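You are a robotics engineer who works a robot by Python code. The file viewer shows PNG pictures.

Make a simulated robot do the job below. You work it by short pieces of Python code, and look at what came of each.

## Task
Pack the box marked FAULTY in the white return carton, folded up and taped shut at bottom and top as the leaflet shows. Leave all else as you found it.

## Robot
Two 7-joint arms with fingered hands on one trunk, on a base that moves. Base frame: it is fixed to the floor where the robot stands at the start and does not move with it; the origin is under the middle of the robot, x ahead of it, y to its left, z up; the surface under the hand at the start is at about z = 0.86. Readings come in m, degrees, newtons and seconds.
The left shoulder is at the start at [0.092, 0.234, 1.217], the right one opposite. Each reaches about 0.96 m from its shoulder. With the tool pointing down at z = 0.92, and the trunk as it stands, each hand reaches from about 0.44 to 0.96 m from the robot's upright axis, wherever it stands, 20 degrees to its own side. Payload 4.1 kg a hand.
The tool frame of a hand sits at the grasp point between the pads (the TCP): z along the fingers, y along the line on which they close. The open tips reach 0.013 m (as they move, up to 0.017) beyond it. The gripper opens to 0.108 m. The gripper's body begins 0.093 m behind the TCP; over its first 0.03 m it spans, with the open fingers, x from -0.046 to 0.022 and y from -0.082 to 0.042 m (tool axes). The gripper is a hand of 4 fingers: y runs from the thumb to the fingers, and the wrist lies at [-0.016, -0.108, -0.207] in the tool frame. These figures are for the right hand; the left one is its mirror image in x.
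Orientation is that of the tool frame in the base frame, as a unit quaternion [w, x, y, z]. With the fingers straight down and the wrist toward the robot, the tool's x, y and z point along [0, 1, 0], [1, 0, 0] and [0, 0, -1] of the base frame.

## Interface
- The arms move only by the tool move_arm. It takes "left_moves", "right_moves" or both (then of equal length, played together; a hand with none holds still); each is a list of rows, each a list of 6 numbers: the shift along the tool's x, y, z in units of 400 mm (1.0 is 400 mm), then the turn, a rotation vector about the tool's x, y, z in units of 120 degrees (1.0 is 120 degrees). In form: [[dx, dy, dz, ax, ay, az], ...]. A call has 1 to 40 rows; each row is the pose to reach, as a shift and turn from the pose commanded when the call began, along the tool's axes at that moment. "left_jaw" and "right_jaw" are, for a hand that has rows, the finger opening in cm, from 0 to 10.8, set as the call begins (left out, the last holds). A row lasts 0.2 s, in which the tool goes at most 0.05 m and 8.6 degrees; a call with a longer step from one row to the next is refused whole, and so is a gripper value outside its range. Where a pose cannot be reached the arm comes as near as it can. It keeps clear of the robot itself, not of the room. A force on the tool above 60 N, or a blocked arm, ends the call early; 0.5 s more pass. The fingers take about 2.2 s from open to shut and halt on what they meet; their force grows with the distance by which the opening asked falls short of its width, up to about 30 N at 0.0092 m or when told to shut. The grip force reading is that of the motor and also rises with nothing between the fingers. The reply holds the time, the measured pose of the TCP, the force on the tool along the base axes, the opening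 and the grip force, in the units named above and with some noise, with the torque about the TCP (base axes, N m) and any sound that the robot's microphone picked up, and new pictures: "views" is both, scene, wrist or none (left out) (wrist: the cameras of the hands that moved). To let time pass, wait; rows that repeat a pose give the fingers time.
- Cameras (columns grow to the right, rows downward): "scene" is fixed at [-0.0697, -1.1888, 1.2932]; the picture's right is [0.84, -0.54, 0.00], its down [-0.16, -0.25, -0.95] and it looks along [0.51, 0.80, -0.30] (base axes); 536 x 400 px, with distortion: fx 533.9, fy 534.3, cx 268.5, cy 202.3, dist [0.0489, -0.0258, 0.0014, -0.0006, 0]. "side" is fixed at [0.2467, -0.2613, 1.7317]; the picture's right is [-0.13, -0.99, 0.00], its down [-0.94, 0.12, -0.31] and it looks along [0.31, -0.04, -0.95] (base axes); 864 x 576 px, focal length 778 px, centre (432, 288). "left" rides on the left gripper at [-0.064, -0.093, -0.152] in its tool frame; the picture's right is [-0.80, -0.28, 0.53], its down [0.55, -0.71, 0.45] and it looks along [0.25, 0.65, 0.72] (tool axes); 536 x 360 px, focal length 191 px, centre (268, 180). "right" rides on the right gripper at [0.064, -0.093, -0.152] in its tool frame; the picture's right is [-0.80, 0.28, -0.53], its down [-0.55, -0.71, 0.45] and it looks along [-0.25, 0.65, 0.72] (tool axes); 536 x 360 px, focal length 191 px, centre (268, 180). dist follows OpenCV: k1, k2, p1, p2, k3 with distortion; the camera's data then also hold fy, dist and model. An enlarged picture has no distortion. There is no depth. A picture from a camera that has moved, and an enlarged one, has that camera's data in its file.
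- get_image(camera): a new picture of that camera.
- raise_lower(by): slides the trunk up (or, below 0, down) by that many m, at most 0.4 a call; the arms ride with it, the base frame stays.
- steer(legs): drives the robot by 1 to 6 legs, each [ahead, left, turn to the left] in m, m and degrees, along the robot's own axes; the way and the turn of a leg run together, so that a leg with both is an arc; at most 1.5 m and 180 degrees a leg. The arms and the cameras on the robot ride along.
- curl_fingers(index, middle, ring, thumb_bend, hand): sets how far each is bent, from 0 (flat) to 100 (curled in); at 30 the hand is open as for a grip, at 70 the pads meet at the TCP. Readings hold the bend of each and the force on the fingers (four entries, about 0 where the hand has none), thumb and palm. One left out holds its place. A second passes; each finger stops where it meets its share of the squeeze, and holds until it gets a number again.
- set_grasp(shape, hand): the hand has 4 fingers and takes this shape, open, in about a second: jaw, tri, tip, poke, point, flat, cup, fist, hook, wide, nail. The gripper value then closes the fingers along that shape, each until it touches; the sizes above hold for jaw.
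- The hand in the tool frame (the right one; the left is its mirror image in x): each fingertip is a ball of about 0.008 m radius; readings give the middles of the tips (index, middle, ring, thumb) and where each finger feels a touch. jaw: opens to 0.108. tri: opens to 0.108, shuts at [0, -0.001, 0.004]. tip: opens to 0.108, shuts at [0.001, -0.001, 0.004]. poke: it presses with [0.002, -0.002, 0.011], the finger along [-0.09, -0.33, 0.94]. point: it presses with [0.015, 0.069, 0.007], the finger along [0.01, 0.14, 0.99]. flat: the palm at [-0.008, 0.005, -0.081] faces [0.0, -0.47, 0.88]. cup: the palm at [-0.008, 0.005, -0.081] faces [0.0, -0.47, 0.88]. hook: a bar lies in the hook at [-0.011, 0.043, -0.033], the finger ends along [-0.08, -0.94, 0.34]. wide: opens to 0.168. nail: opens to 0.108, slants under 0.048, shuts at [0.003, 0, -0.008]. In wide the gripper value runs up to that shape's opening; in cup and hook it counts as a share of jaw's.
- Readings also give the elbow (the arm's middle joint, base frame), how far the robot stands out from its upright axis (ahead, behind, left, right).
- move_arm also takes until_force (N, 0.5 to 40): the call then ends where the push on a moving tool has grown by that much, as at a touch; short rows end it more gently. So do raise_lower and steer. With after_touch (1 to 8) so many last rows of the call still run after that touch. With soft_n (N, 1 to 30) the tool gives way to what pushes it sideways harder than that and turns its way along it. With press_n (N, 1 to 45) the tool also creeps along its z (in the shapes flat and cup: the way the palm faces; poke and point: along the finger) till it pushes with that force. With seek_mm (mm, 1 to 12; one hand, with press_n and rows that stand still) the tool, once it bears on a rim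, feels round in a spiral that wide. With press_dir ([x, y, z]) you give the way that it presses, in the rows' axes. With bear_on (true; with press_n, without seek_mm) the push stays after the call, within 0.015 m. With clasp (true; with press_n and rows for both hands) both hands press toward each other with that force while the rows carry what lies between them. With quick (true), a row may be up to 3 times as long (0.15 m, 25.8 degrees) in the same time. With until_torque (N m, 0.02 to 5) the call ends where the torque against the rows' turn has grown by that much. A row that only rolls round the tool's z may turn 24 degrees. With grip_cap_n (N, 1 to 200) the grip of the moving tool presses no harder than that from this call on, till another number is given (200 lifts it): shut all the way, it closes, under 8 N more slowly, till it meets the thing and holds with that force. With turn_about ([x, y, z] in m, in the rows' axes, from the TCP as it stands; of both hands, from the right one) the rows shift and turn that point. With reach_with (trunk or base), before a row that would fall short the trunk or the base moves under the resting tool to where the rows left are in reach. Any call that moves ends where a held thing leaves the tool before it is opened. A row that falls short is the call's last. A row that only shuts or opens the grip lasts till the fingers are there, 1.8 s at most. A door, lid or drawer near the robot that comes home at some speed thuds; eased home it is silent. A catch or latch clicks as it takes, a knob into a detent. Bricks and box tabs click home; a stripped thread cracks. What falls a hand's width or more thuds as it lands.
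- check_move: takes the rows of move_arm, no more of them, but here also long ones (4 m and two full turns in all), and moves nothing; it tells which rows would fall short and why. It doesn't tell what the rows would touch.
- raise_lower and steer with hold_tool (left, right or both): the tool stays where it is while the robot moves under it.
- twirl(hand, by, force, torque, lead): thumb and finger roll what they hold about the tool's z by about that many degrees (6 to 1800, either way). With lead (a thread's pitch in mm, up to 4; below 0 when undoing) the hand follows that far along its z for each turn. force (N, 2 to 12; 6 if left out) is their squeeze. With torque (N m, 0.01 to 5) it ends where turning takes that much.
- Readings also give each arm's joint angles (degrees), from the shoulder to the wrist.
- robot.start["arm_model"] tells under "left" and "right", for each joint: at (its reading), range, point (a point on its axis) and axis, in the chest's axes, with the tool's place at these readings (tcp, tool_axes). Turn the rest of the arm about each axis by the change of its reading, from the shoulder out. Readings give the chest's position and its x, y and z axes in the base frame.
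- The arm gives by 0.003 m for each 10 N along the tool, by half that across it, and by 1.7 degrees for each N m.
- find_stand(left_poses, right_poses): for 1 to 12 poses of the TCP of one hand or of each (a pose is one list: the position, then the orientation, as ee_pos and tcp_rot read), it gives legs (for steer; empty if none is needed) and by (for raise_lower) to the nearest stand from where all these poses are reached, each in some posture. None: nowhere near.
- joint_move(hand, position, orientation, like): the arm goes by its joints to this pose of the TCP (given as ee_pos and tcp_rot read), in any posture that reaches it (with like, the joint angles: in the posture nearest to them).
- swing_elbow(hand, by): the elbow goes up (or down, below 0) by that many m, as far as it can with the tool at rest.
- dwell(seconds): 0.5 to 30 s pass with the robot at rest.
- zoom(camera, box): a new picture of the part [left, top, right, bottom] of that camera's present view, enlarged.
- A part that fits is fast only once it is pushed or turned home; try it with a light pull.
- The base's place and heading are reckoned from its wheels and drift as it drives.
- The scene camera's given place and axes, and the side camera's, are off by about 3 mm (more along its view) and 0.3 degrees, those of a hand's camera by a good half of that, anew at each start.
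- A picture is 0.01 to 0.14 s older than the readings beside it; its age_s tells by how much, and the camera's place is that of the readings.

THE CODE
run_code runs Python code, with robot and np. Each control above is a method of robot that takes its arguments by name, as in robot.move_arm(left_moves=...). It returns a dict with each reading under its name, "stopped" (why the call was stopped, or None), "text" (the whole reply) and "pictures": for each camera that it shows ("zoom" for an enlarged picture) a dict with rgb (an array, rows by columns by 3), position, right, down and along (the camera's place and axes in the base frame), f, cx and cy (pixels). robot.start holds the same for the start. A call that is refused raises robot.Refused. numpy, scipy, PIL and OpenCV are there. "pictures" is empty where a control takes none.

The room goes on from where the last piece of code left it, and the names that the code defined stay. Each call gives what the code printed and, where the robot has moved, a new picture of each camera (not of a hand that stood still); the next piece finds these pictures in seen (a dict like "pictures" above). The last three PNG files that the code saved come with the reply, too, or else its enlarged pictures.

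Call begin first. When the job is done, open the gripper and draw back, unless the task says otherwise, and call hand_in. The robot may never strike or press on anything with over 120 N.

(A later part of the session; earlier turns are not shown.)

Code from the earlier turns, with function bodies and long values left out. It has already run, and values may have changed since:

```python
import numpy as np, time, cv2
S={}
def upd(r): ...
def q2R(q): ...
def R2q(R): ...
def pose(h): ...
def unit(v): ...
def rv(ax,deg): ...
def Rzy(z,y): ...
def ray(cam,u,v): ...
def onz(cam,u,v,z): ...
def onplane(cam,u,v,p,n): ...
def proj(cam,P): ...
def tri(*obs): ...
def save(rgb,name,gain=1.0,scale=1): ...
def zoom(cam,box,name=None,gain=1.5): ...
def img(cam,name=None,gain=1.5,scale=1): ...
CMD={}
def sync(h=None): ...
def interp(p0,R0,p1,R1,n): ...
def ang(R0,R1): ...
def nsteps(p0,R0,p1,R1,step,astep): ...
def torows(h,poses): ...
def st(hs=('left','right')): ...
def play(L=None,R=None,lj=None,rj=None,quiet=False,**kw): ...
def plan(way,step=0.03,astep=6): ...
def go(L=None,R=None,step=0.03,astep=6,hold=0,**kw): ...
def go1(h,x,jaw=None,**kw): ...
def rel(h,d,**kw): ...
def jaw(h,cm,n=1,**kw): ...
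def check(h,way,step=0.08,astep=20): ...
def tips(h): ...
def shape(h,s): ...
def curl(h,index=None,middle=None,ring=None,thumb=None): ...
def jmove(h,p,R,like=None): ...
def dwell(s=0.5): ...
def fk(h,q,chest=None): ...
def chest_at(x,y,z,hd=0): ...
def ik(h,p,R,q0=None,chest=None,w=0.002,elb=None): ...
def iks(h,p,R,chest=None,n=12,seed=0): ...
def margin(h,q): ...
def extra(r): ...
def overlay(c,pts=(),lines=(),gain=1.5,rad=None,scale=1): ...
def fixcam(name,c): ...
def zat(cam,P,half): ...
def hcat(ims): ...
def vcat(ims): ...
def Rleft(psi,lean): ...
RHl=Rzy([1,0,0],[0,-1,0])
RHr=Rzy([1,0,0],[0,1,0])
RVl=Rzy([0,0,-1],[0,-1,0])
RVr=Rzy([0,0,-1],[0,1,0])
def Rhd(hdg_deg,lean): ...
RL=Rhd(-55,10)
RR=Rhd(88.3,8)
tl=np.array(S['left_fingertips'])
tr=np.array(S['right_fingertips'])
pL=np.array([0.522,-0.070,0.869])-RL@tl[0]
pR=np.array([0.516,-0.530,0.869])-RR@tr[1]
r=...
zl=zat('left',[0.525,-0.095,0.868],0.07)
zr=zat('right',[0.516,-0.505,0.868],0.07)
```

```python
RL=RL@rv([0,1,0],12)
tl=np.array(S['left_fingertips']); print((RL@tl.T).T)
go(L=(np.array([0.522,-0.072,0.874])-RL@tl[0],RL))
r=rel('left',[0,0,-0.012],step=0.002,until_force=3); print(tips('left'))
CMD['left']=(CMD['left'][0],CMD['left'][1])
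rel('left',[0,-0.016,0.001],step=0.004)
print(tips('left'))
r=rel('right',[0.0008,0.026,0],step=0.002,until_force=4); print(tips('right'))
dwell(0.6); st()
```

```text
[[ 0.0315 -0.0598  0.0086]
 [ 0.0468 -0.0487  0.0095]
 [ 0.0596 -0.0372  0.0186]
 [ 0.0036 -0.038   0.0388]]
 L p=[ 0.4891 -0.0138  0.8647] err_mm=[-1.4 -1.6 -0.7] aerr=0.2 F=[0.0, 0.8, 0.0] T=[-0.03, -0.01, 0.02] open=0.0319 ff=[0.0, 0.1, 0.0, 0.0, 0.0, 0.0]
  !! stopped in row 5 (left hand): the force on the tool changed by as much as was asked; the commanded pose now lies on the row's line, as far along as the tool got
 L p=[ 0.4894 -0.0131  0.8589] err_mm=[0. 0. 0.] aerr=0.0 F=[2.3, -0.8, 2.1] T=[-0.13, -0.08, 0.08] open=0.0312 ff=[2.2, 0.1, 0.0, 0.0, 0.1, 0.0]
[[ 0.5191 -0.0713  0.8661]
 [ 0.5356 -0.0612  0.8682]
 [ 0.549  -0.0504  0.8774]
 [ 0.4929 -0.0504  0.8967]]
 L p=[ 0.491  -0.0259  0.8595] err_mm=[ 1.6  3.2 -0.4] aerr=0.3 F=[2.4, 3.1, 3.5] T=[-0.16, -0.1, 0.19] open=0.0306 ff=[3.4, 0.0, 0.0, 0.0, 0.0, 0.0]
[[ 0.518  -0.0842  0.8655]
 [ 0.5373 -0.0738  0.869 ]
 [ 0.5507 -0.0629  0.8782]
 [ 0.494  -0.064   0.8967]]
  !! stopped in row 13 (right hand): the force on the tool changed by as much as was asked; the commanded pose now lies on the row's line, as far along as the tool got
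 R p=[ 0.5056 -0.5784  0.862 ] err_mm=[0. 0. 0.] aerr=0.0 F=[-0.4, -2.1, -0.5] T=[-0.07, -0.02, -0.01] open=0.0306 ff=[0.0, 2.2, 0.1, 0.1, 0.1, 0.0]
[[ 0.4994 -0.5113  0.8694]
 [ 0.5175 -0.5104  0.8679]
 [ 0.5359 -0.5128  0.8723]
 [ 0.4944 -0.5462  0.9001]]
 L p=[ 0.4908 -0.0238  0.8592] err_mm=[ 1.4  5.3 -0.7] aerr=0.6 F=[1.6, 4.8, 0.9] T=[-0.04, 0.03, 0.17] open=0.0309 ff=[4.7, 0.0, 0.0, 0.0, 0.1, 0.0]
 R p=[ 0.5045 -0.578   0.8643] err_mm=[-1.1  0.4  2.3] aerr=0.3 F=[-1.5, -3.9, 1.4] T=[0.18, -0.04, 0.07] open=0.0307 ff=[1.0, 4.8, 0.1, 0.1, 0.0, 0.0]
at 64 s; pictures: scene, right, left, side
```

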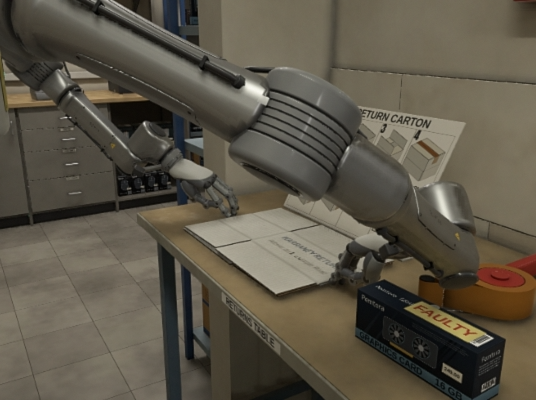

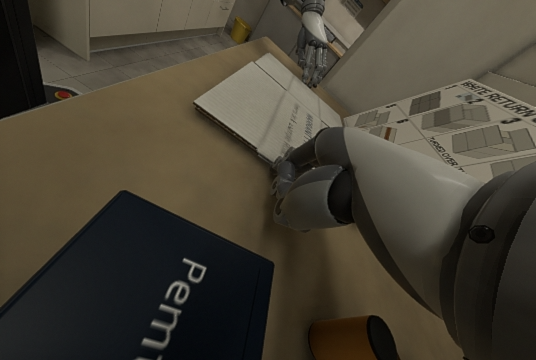

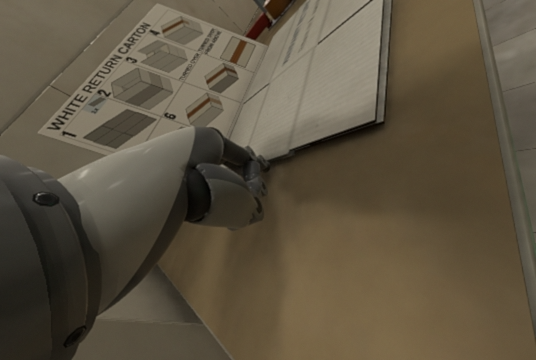

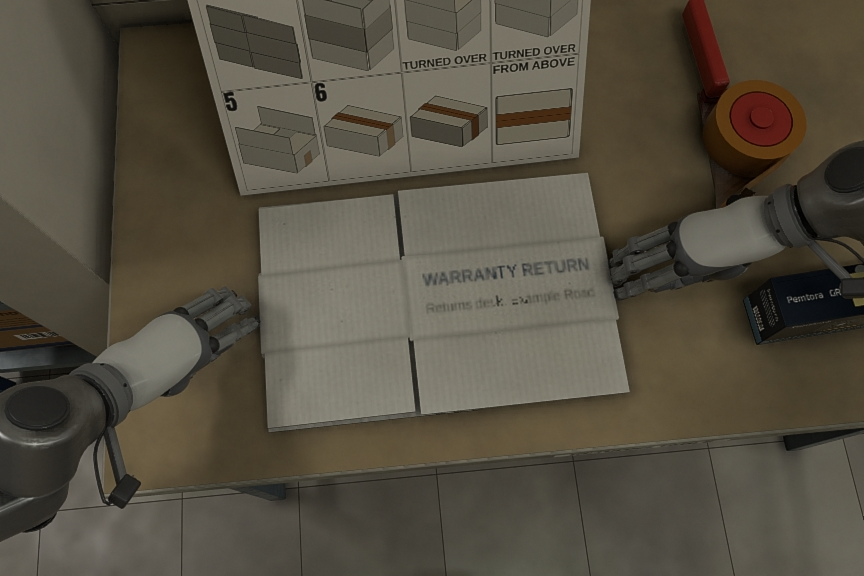

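```python
P0=CMD['right'][0].copy(); U=unit([0.03,1,0]); W_=0.167
def arcp(th,sq): 
    t=np.radians(th); t0=np.radians(2)
    return P0+U*(W_*(np.cos(t0)-np.cos(t))+sq)+np.array([0,0,W_*(np.sin(t)-np.sin(t0))])
for th in (4,7,10,13):
    go(R=(arcp(th,0.002),RR),step=0.003,hold=2); st(['left'])
zl=zat('left',[0.40,-0.26,0.88],0.2); zs=zat('scene',[0.45,-0.35,0.88],0.25)
save(hcat([overlay(zl,gain=1.7,scale=1.4),overlay(zs,gain=1.7,scale=1.4)]),'z1.png')
```

```text
R p=[ 0.5061 -0.5766  0.8695] err_mm=[ 0.4 -0.5  1.7] aerr=0.2 F=[0.0, -1.4, 0.5] T=[0.0, -0.05, 0.03] open=0.0336 ff=[1.5, 0.1, 0.0, 0.0, 0.0, 0.0]
 L p=[ 0.4897 -0.0273  0.8605] err_mm=[0.3 1.8 0.6] aerr=0.5 F=[1.0, 1.3, 0.9] T=[-0.05, -0.02, 0.01] open=0.0298 ff=[2.2, 0.1, 0.1, 0.0, 0.0, 0.0]
 R p=[ 0.5059 -0.5726  0.8763] err_mm=[ 0.2  2.7 -0.2] aerr=0.3 F=[-0.2, 0.4, 0.7] T=[0.06, -0.02, -0.02] open=0.0318 ff=[0.0, 0.1, 0.1, 0.0, 0.0, 0.1]
 L p=[ 0.4897 -0.0249  0.8593] err_mm=[ 0.3  4.2 -0.6] aerr=0.3 F=[-0.9, 0.1, -0.8] T=[-0.02, -0.03, 0.0] open=0.0312 ff=[0.0, 0.0, 0.0, 0.0, 0.0, 0.0]
 R p=[ 0.5042 -0.5729  0.8856] err_mm=[-1.5  1.1  0.4] aerr=0.2 F=[0.3, -0.1, 0.7] T=[0.01, 0.0, -0.02] open=0.0317 ff=[0.1, 0.0, 0.0, 0.0, 0.1, 0.0]
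 L p=[ 0.4896 -0.0247  0.8593] err_mm=[ 0.2  4.4 -0.6] aerr=0.3 F=[-0.3, -0.9, -0.4] T=[0.01, -0.01, -0.03] open=0.0311 ff=[0.0, 0.0, 0.0, 0.1, 0.1, 0.0]
 R p=[ 0.5052 -0.5703  0.8945] err_mm=[-0.6  1.9  0.8] aerr=0.2 F=[0.6, -0.6, 0.1] T=[-0.02, 0.02, 0.01] open=0.0318 ff=[0.0, 0.0, 0.0, 0.0, 0.0, 0.1]
 L p=[ 0.4897 -0.0247  0.8593] err_mm=[ 0.3  4.4 -0.6] aerr=0.3 F=[-0.1, 0.0, 0.5] T=[0.0, 0.0, -0.01] open=0.0312 ff=[0.1, 0.0, 0.1, 0.1, 0.0, 0.1]
at 69 s; pictures: scene, right, side, z1.png
```

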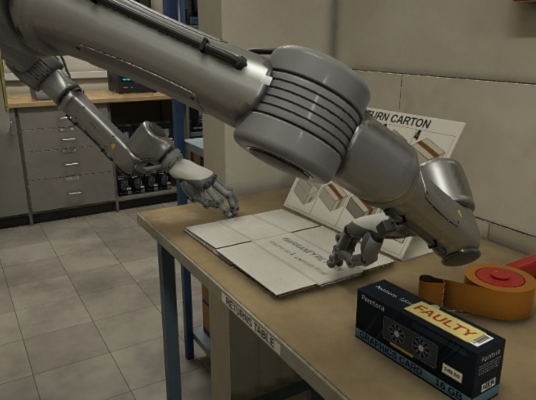

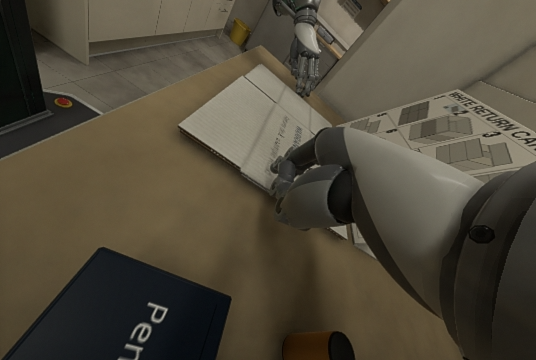

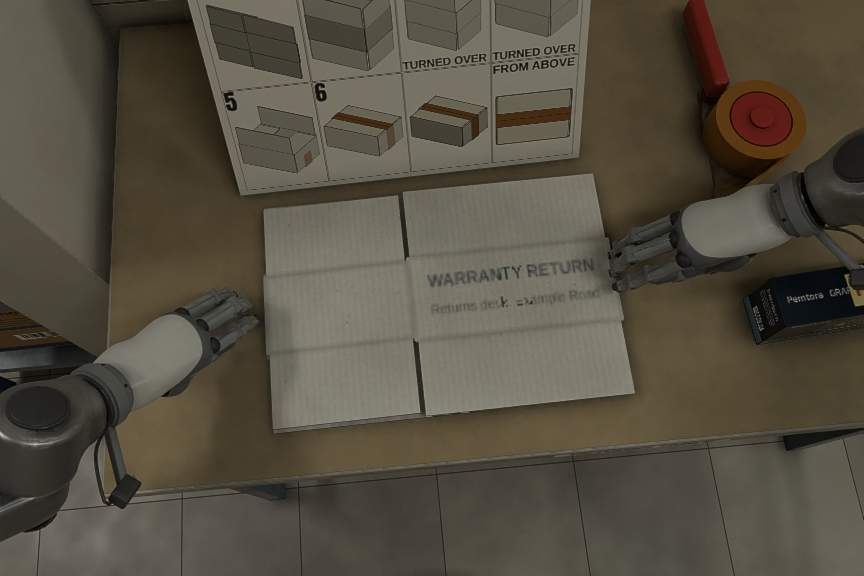

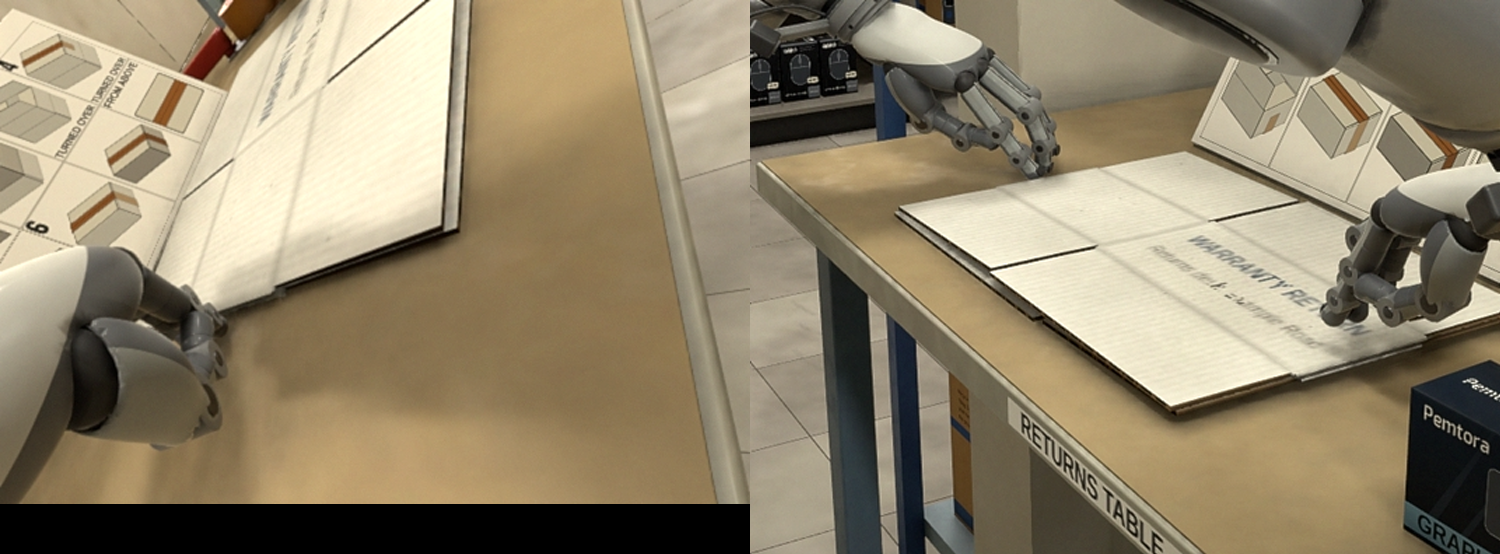

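```python
go(R=(CMD['right'][0]+[0,-0.03,0.06],RR))
a=zat('scene',[0.43,-0.51,0.868],0.06); b=zat('scene',[0.39,-0.29,0.868],0.06); c_=zat('scene',[0.40,-0.12,0.868],0.06); d=zat('right',[0.45,-0.51,0.868],0.06)
save(vcat([hcat([overlay(a,gain=1.9,scale=1.5),overlay(b,gain=1.9,scale=1.5)]),hcat([overlay(c_,gain=1.9,scale=1.5),overlay(d,gain=1.9,scale=1.5)])]),'z1.png')
print(a['f'],np.linalg.norm(a['position']-[0.43,-0.51,0.868]))
```

```text
R p=[ 0.5046 -0.6014  0.954 ] err_mm=[-1.2  0.8  0.3] aerr=0.2 F=[-0.3, -0.5, 0.3] T=[0.02, 0.02, 0.02] open=0.0318 ff=[0.0, 0.1, 0.0, 0.0, 0.1, 0.0]
3168.7 0.944068096060872
at 70 s; pictures: scene, right, side, z1.png
```

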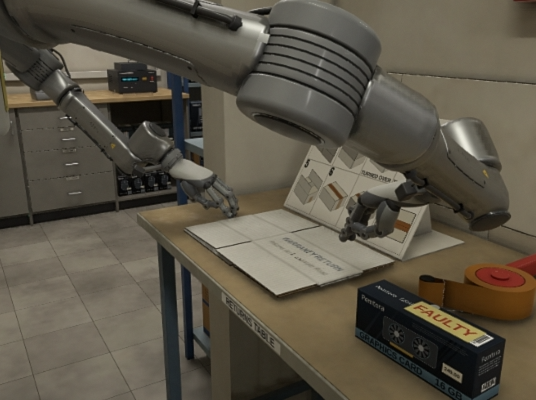

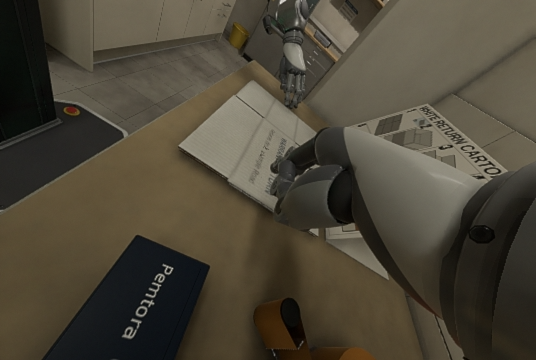

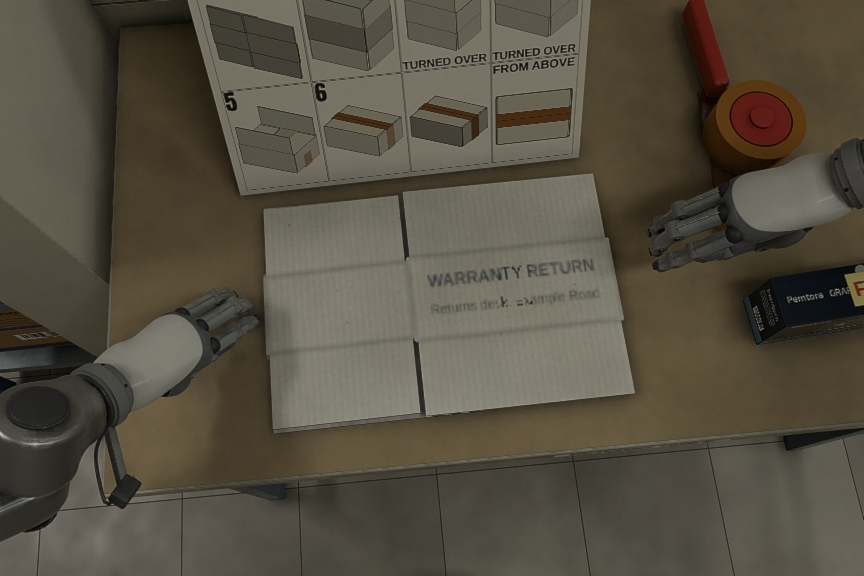

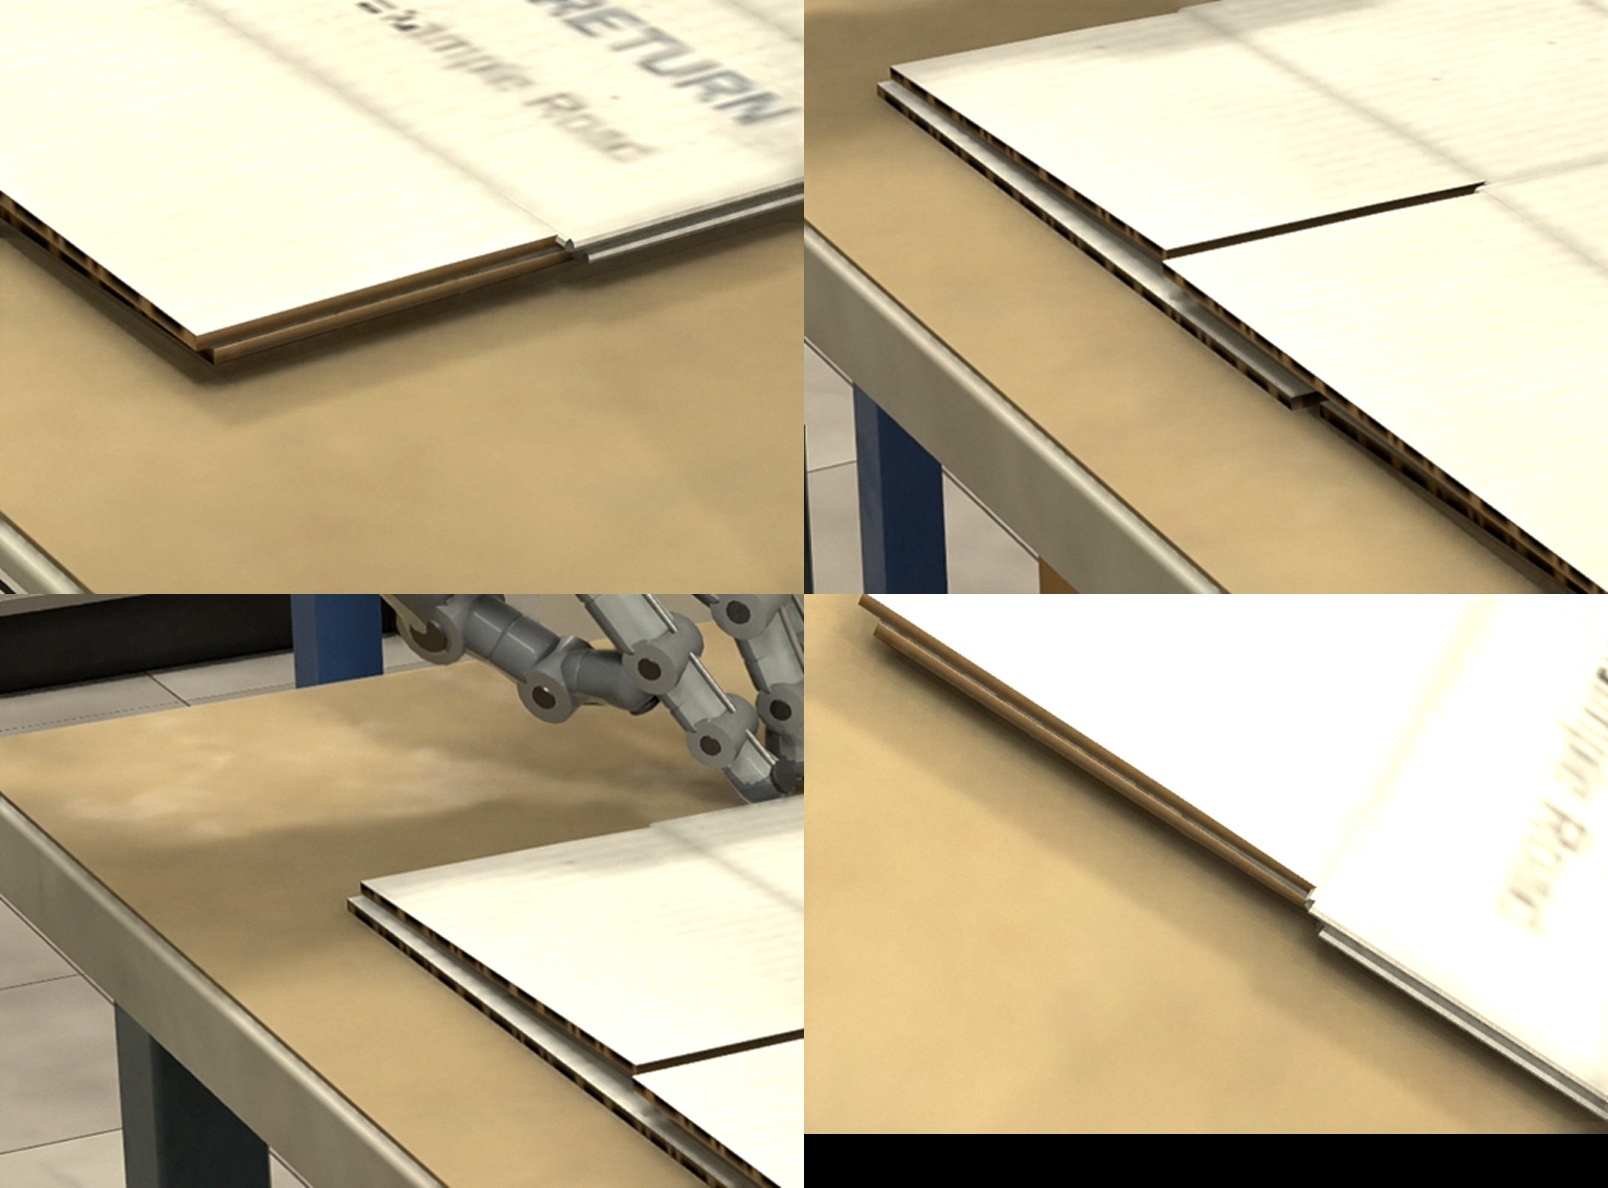

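```python
shape('right','nail'); 
RR=Rhd(88.3,14)
go(R=([0.516,-0.51,0.95],RR),rj=4.4,hold=8)
tr=np.array(S['right_fingertips']); print(tr,S['right_bend'],S['right_opening']); print((RR@tr.T).T)
a=zat('scene',[0.516,-0.53,0.98],0.09); d=zat('right',pose('right')[0],0.07)
save(hcat([overlay(a,tips('right'),rad=0.008,gain=1.9,scale=1.5),overlay(d,tips('right'),rad=0.008,gain=1.9,scale=1.5)]),'z1.png')
```

```text
R p=[ 0.5155 -0.5066  0.9505] err_mm=[-0.5  3.4  0.5] aerr=0.2 F=[0.3, -0.3, 0.9] T=[0.0, 0.01, 0.01] open=0.043 ff=[0.0, 0.0, 0.2, 0.0, 0.0, 0.1]
[[ 0.0011  0.0302 -0.0075]
 [-0.0093 -0.0042 -0.0508]
 [-0.0267 -0.0084 -0.0601]
 [-0.0013 -0.0298 -0.0088]] [60.0, 93.0, 95.0, 30.0] 0.043
[[-0.0003  0.0275  0.0146]
 [ 0.0088 -0.0166  0.0483]
 [ 0.026  -0.0235  0.0563]
 [ 0.0004 -0.0311  0.0013]]
at 74 s; pictures: scene, right, side, z1.png
```

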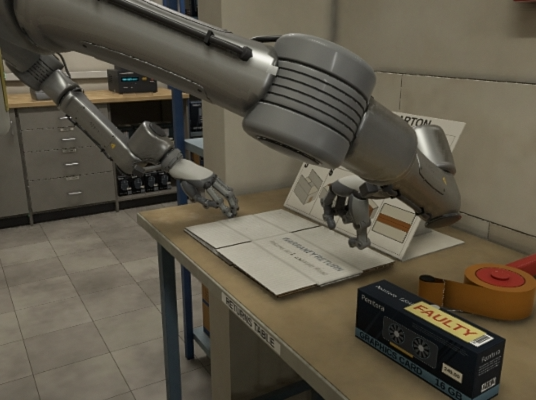

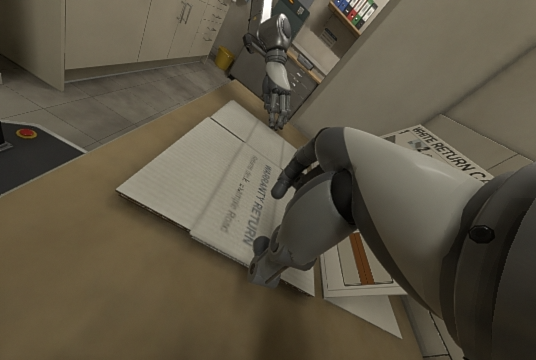

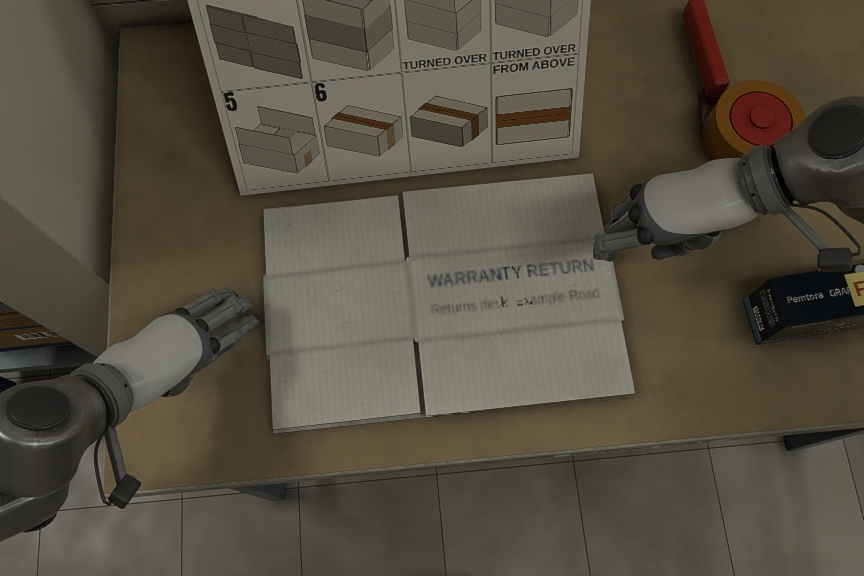

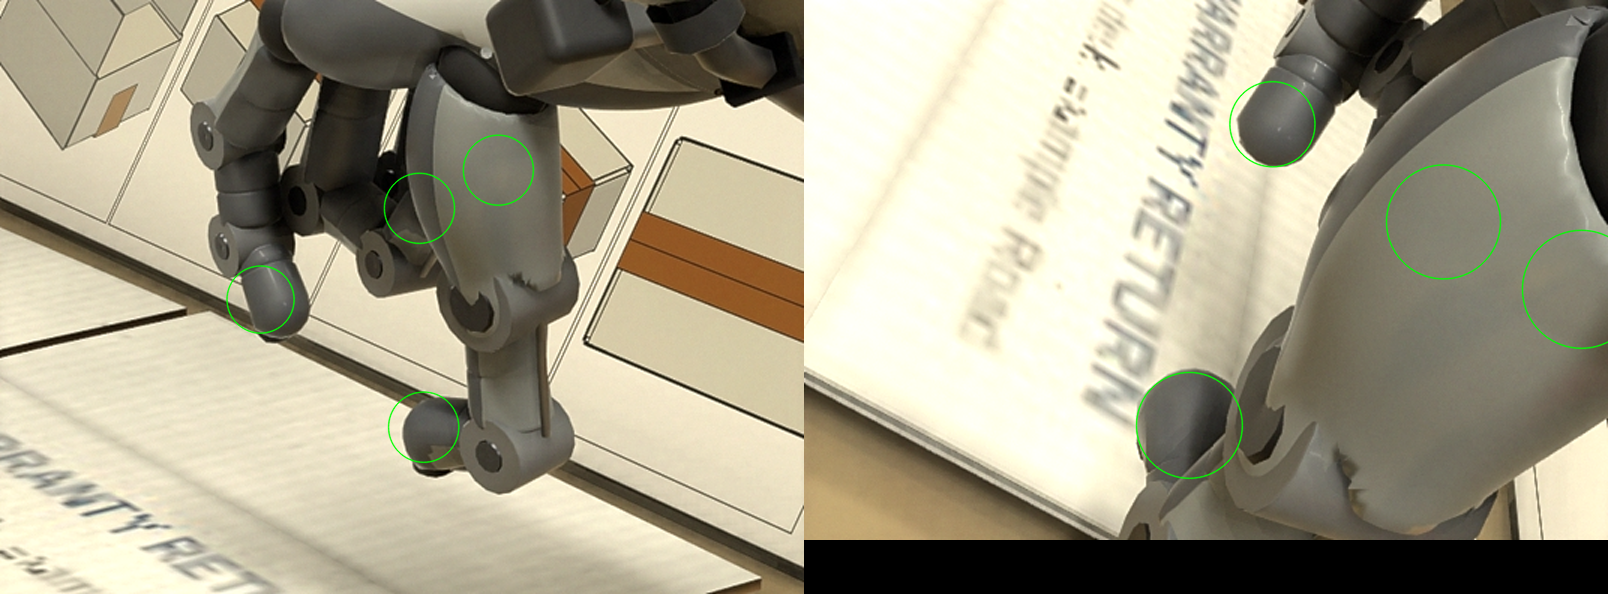

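```python
curl('right',index=12); curl('right',index=12)
tr=np.array(S['right_fingertips']); print(tr,S['right_bend'])
RR=Rhd(88.3,3); print((RR@tr.T).T)
pt=np.array([0.517,-0.535,0.880])
go(R=[(pt-RR@tr[3]+[0,0,0.05],RR),(pt-RR@tr[3],RR)])
r=rel('right',[0,0,-0.02],step=0.002,until_force=2.5); print(tips('right'))
r=rel('right',U*0.035,step=0.002,until_force=5); print(tips('right'))
dwell(0.6); st(); print(tips('right'),tips('left')[0])
a=zat('scene',[0.516,-0.50,0.875],0.06); d=zat('right',tips('right')[3],0.05)
save(hcat([overlay(a,gain=1.7,scale=1.5),overlay(d,gain=1.7,scale=1.5)]),'z1.png')
```

```text
[[ 0.0111  0.0878 -0.0103]
 [-0.0093 -0.0042 -0.0508]
 [-0.0267 -0.0084 -0.0601]
 [-0.0013 -0.0298 -0.0088]] [12.0, 93.0, 95.0, 42.0]
[[-0.0085  0.0874  0.0149]
 [ 0.0091 -0.0071  0.0505]
 [ 0.0263 -0.0123  0.0596]
 [ 0.0004 -0.0302  0.0072]]
 R p=[ 0.515  -0.5025  0.8742] err_mm=[-1.6  2.3  1.4] aerr=0.4 F=[0.4, -0.8, 0.2] T=[0.03, -0.03, -0.01] open=0.1049 ff=[0.0, 0.1, 0.0, 0.0, 0.0, 0.0]
  !! stopped in row 7 (right hand): the force on the tool changed by as much as was asked; the commanded pose now lies on the row's line, as far along as the tool got
 R p=[ 0.5161 -0.5032  0.8629] err_mm=[0. 0. 0.] aerr=0.0 F=[0.2, -0.9, 0.7] T=[0.04, 0.03, -0.03] open=0.1058 ff=[0.5, 0.0, 0.0, 0.1, 0.0, 0.0]
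[[ 0.5076 -0.4135  0.8801]
 [ 0.5252 -0.5101  0.9134]
 [ 0.5425 -0.5152  0.9225]
 [ 0.5166 -0.5334  0.8703]]
  !! stopped in row 16 (right hand): the force on the tool changed by as much as was asked; the commanded pose now lies on the row's line, as far along as the tool got
 R p=[ 0.5163 -0.4754  0.8639] err_mm=[0. 0. 0.] aerr=0.0 F=[0.7, -2.9, 3.1] T=[0.35, 0.04, -0.04] open=0.1041 ff=[3.8, 0.0, 0.0, 0.0, 2.9, 0.0]
[[ 0.5073 -0.3906  0.8775]
 [ 0.5255 -0.4832  0.9143]
 [ 0.5428 -0.4885  0.9232]
 [ 0.5173 -0.5088  0.87  ]]
 L p=[ 0.4908 -0.0245  0.8581] err_mm=[ 1.4  4.6 -1.8] aerr=0.6 F=[-1.2, 4.1, 0.4] T=[-0.06, 0.02, 0.11] open=0.0317 ff=[4.1, 0.0, 0.0, 0.0, 0.1, 0.0]
 R p=[ 0.5162 -0.4754  0.8637] err_mm=[-0.1  0.  -0.2] aerr=0.0 F=[-0.6, -3.1, 3.9] T=[0.42, 0.01, 0.02] open=0.1041 ff=[4.5, 0.0, 0.0, 0.0, 3.4, 0.0]
[[ 0.5072 -0.3906  0.8773]
 [ 0.5254 -0.4832  0.9141]
 [ 0.5427 -0.4885  0.923 ]
 [ 0.5172 -0.5088  0.8698]] [ 0.5237 -0.0839  0.8675]
at 84 s; pictures: scene, right, side, z1.png
```

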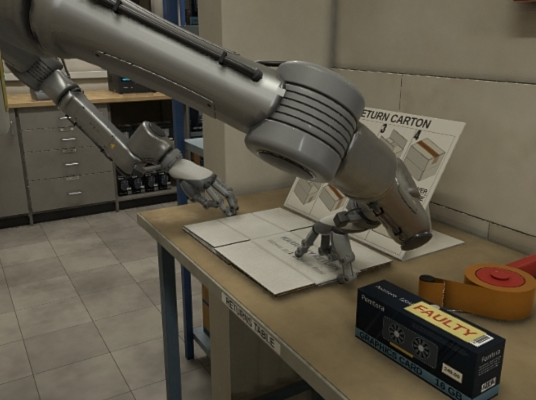

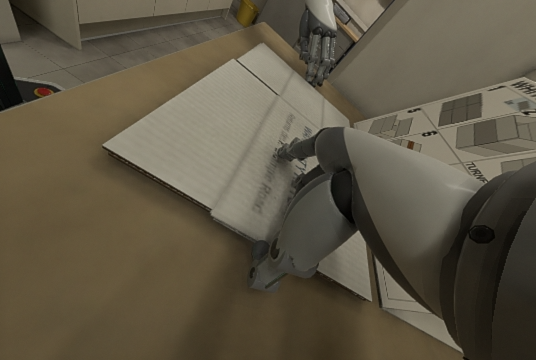

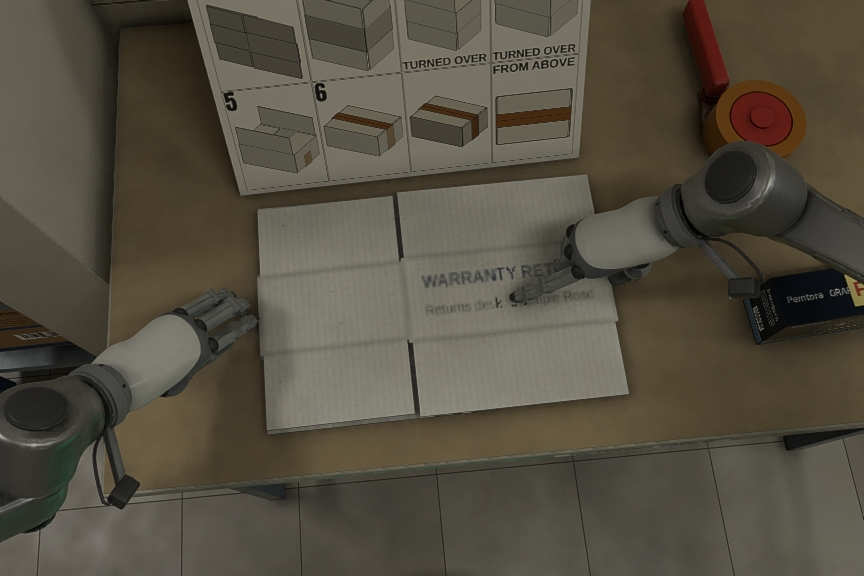

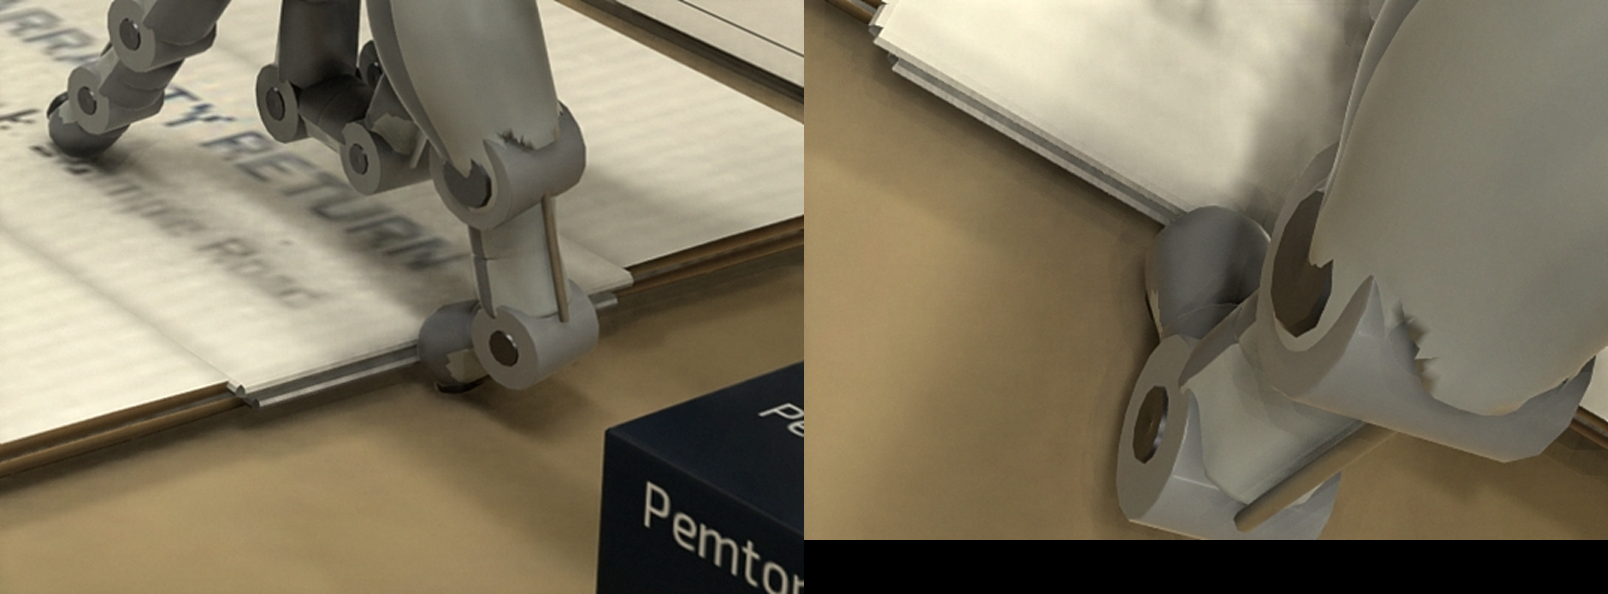

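```python
rel('right',[0,-0.015,0.008])
curl('right',index=0)
tr=np.array(S['right_fingertips']); print(tr,S['right_bend'])
RR=Rhd(88.3,7); print((RR@tr.T).T)
pt=np.array([0.517,-0.525,0.876])
go(R=(pt-RR@tr[3],RR))
r=rel('right',[0,0,-0.02],step=0.002,until_force=2.5); print(tips('right'))
r=rel('right',U*0.035,step=0.002,until_force=6); print(tips('right'))
dwell(0.6); st(); print(tips('right'),tips('left')[0])
a=zat('scene',[0.516,-0.50,0.875],0.06); d=zat('right',tips('right')[3],0.05)
save(hcat([overlay(a,gain=1.7,scale=1.5),overlay(d,gain=1.7,scale=1.5)]),'z1.png')
```

```text
!! stopped in row 1 (right hand): the held thing left the tool; the commanded pose is now the measured one
 R p=[ 0.5161 -0.4896  0.8699] err_mm=[0. 0. 0.] aerr=0.0 F=[0.4, 0.0, -1.0] T=[-0.02, -0.03, 0.0] open=0.1055 ff=[0.1, 0.0, 0.1, 0.1, 0.0, 0.0]
[[ 0.0137  0.1058 -0.0282]
 [-0.0093 -0.0042 -0.0508]
 [-0.0267 -0.0084 -0.0601]
 [-0.0014 -0.0304 -0.0092]] [0.0, 93.0, 95.0, 34.0]
[[-0.0107  0.1019  0.0409]
 [ 0.009  -0.0106  0.0499]
 [ 0.0262 -0.0164  0.0586]
 [ 0.0005 -0.0313  0.0054]]
 R p=[ 0.5162 -0.4934  0.8699] err_mm=[-0.3  0.3 -0.7] aerr=0.3 F=[-0.4, -0.6, -0.3] T=[0.01, 0.0, 0.0] open=0.1234 ff=[0.0, 0.0, 0.0, 0.1, 0.0, 0.0]
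  !! stopped in row 5 (right hand): the force on the tool changed by as much as was asked; the commanded pose now lies on the row's line, as far along as the tool got
 R p=[ 0.5165 -0.4922  0.864 ] err_mm=[0. 0. 0.] aerr=0.0 F=[-0.1, 0.3, 1.1] T=[-0.03, 0.04, 0.0] open=0.123 ff=[0.0, 0.0, 0.1, 0.1, 0.5, 0.1]
[[ 0.5061 -0.3897  0.9055]
 [ 0.5254 -0.5028  0.9139]
 [ 0.5426 -0.5087  0.9227]
 [ 0.5169 -0.5235  0.8694]]
  !! stopped in row 14 (right hand): the force on the tool changed by as much as was asked; the commanded pose now lies on the row's line, as far along as the tool got
 R p=[ 0.518  -0.4713  0.8663] err_mm=[0. 0. 0.] aerr=0.0 F=[0.8, -4.7, 1.7] T=[-0.07, -0.03, 0.02] open=0.1275 ff=[0.0, 0.0, 0.1, 0.1, 8.6, 0.0]
[[ 0.5075 -0.3688  0.9078]
 [ 0.5268 -0.4819  0.9162]
 [ 0.544  -0.4878  0.925 ]
 [ 0.5188 -0.5054  0.8707]]
 L p=[ 0.4905 -0.0228  0.8586] err_mm=[ 1.1  6.3 -1.3] aerr=0.7 F=[0.8, 3.9, -0.2] T=[-0.01, -0.01, 0.2] open=0.0315 ff=[4.6, 0.0, 0.0, 0.1, 0.1, 0.0]
 R p=[ 0.5179 -0.4714  0.8662] err_mm=[-0.1 -0.1 -0.1] aerr=0.0 F=[0.9, -5.6, 3.2] T=[-0.11, -0.02, 0.02] open=0.1275 ff=[0.1, 0.0, 0.0, 0.0, 8.2, 0.0]
[[ 0.5074 -0.3689  0.9077]
 [ 0.5267 -0.482   0.9161]
 [ 0.5439 -0.4879  0.9249]
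 [ 0.5187 -0.5055  0.8706]] [ 0.5222 -0.082   0.8676]
at 92 s; pictures: scene, right, side, z1.png
```

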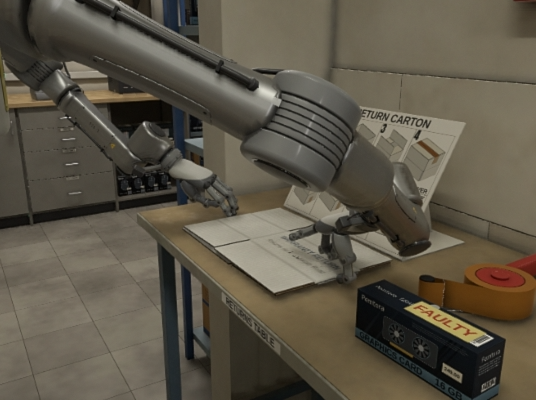

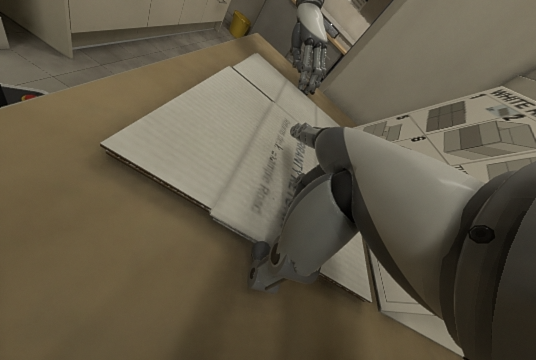

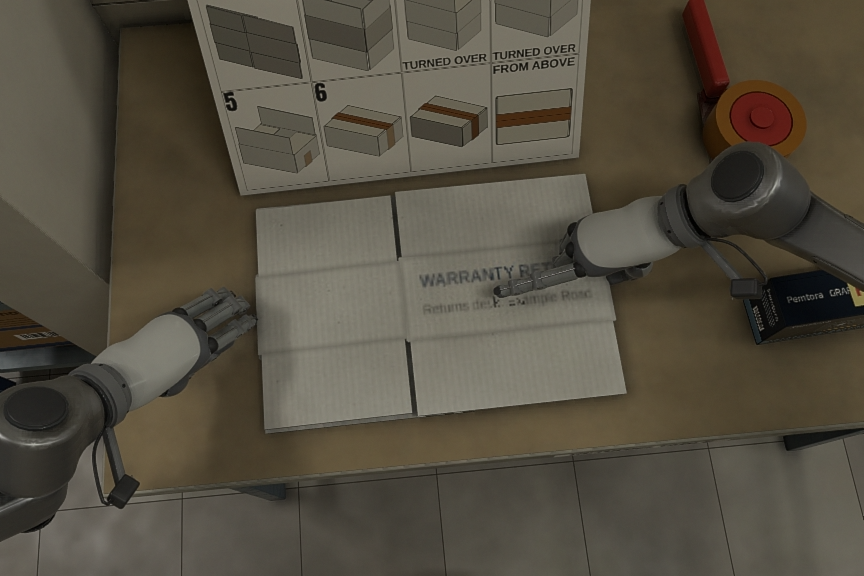

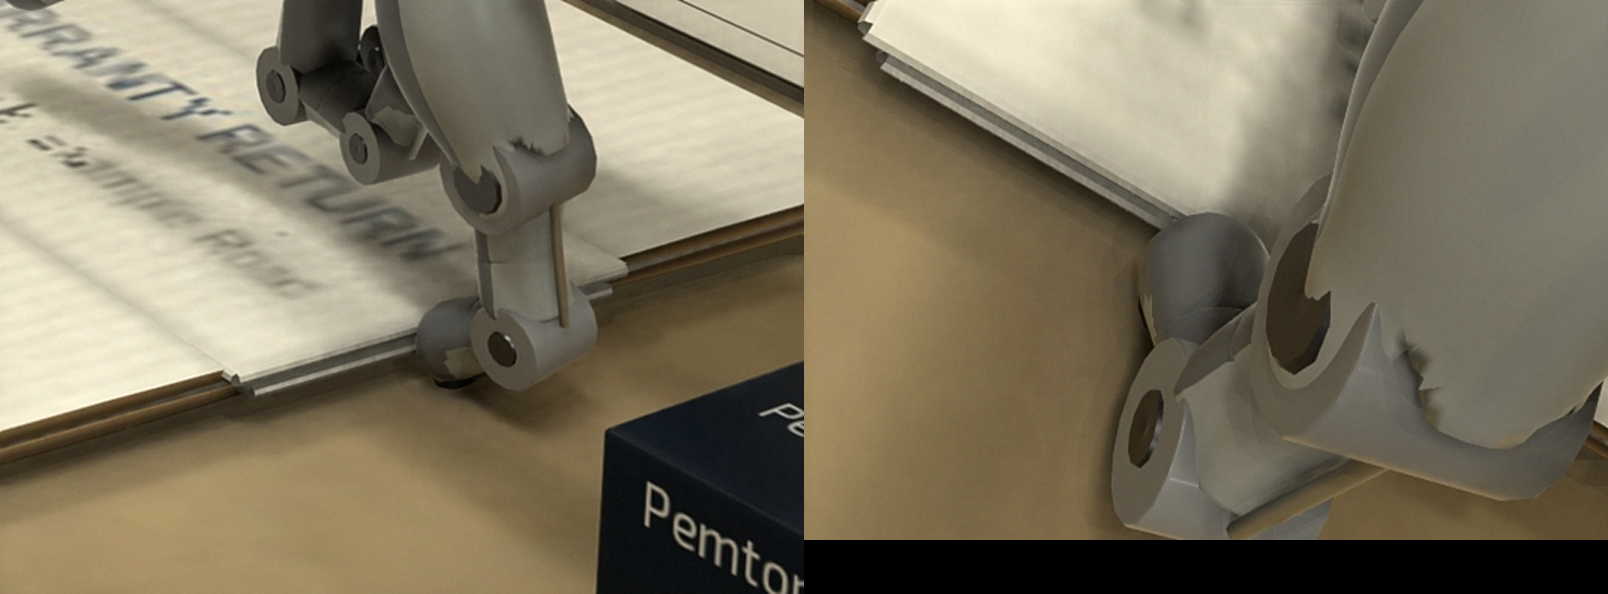

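```python
P0=CMD['right'][0].copy()
for dz,sq in ((0.003,0.002),(0.006,0.003),(0.009,0.0035),(0.012,0.004)):
    go(R=(P0+U*sq+[0,0,dz],RR),step=0.001,hold=3); print(tips('right')[3],S['left_force'])
    if S['right_finger forces'][4]<2: break
a=zat('scene',[0.516,-0.50,0.875],0.06); d=zat('right',tips('right')[3],0.05)
save(hcat([overlay(a,gain=1.7,scale=1.5),overlay(d,gain=1.7,scale=1.5)]),'z1.png')
```

```text
R p=[ 0.5171 -0.4719  0.8694] err_mm=[-1.  -2.6  0.1] aerr=0.4 F=[0.3, -3.5, -1.2] T=[0.05, -0.03, 0.01] open=0.127 ff=[0.0, 0.0, 0.0, 0.0, 3.8, 0.0]
[ 0.518  -0.506   0.8737] [0.1, 1.5, 1.8]
 R p=[ 0.5182 -0.4678  0.8703] err_mm=[ 0.1  0.5 -2. ] aerr=0.1 F=[0.2, -5.5, -0.3] T=[0.01, 0.04, -0.03] open=0.1299 ff=[0.1, 0.0, 0.0, 0.0, 5.7, 0.0]
[ 0.5196 -0.5047  0.874 ] [-0.3, 5.9, -0.4]
 R p=[ 0.517  -0.4685  0.8718] err_mm=[-1.1 -0.7 -3.5] aerr=0.2 F=[0.8, -6.4, 0.2] T=[-0.02, 0.01, -0.02] open=0.1285 ff=[0.0, 0.0, 0.0, 0.1, 6.5, 0.0]
[ 0.5176 -0.5039  0.8763] [-1.5, 6.4, -0.4]
 R p=[ 0.5162 -0.4678  0.8754] err_mm=[-1.9 -0.5 -2.9] aerr=0.2 F=[0.6, -5.8, -1.3] T=[0.05, -0.01, 0.0] open=0.1278 ff=[0.0, 0.1, 0.1, 0.0, 6.0, 0.1]
[ 0.5175 -0.5025  0.879 ] [-1.0, 8.0, 1.1]
at 100 s; pictures: scene, right, side, z1.png
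```

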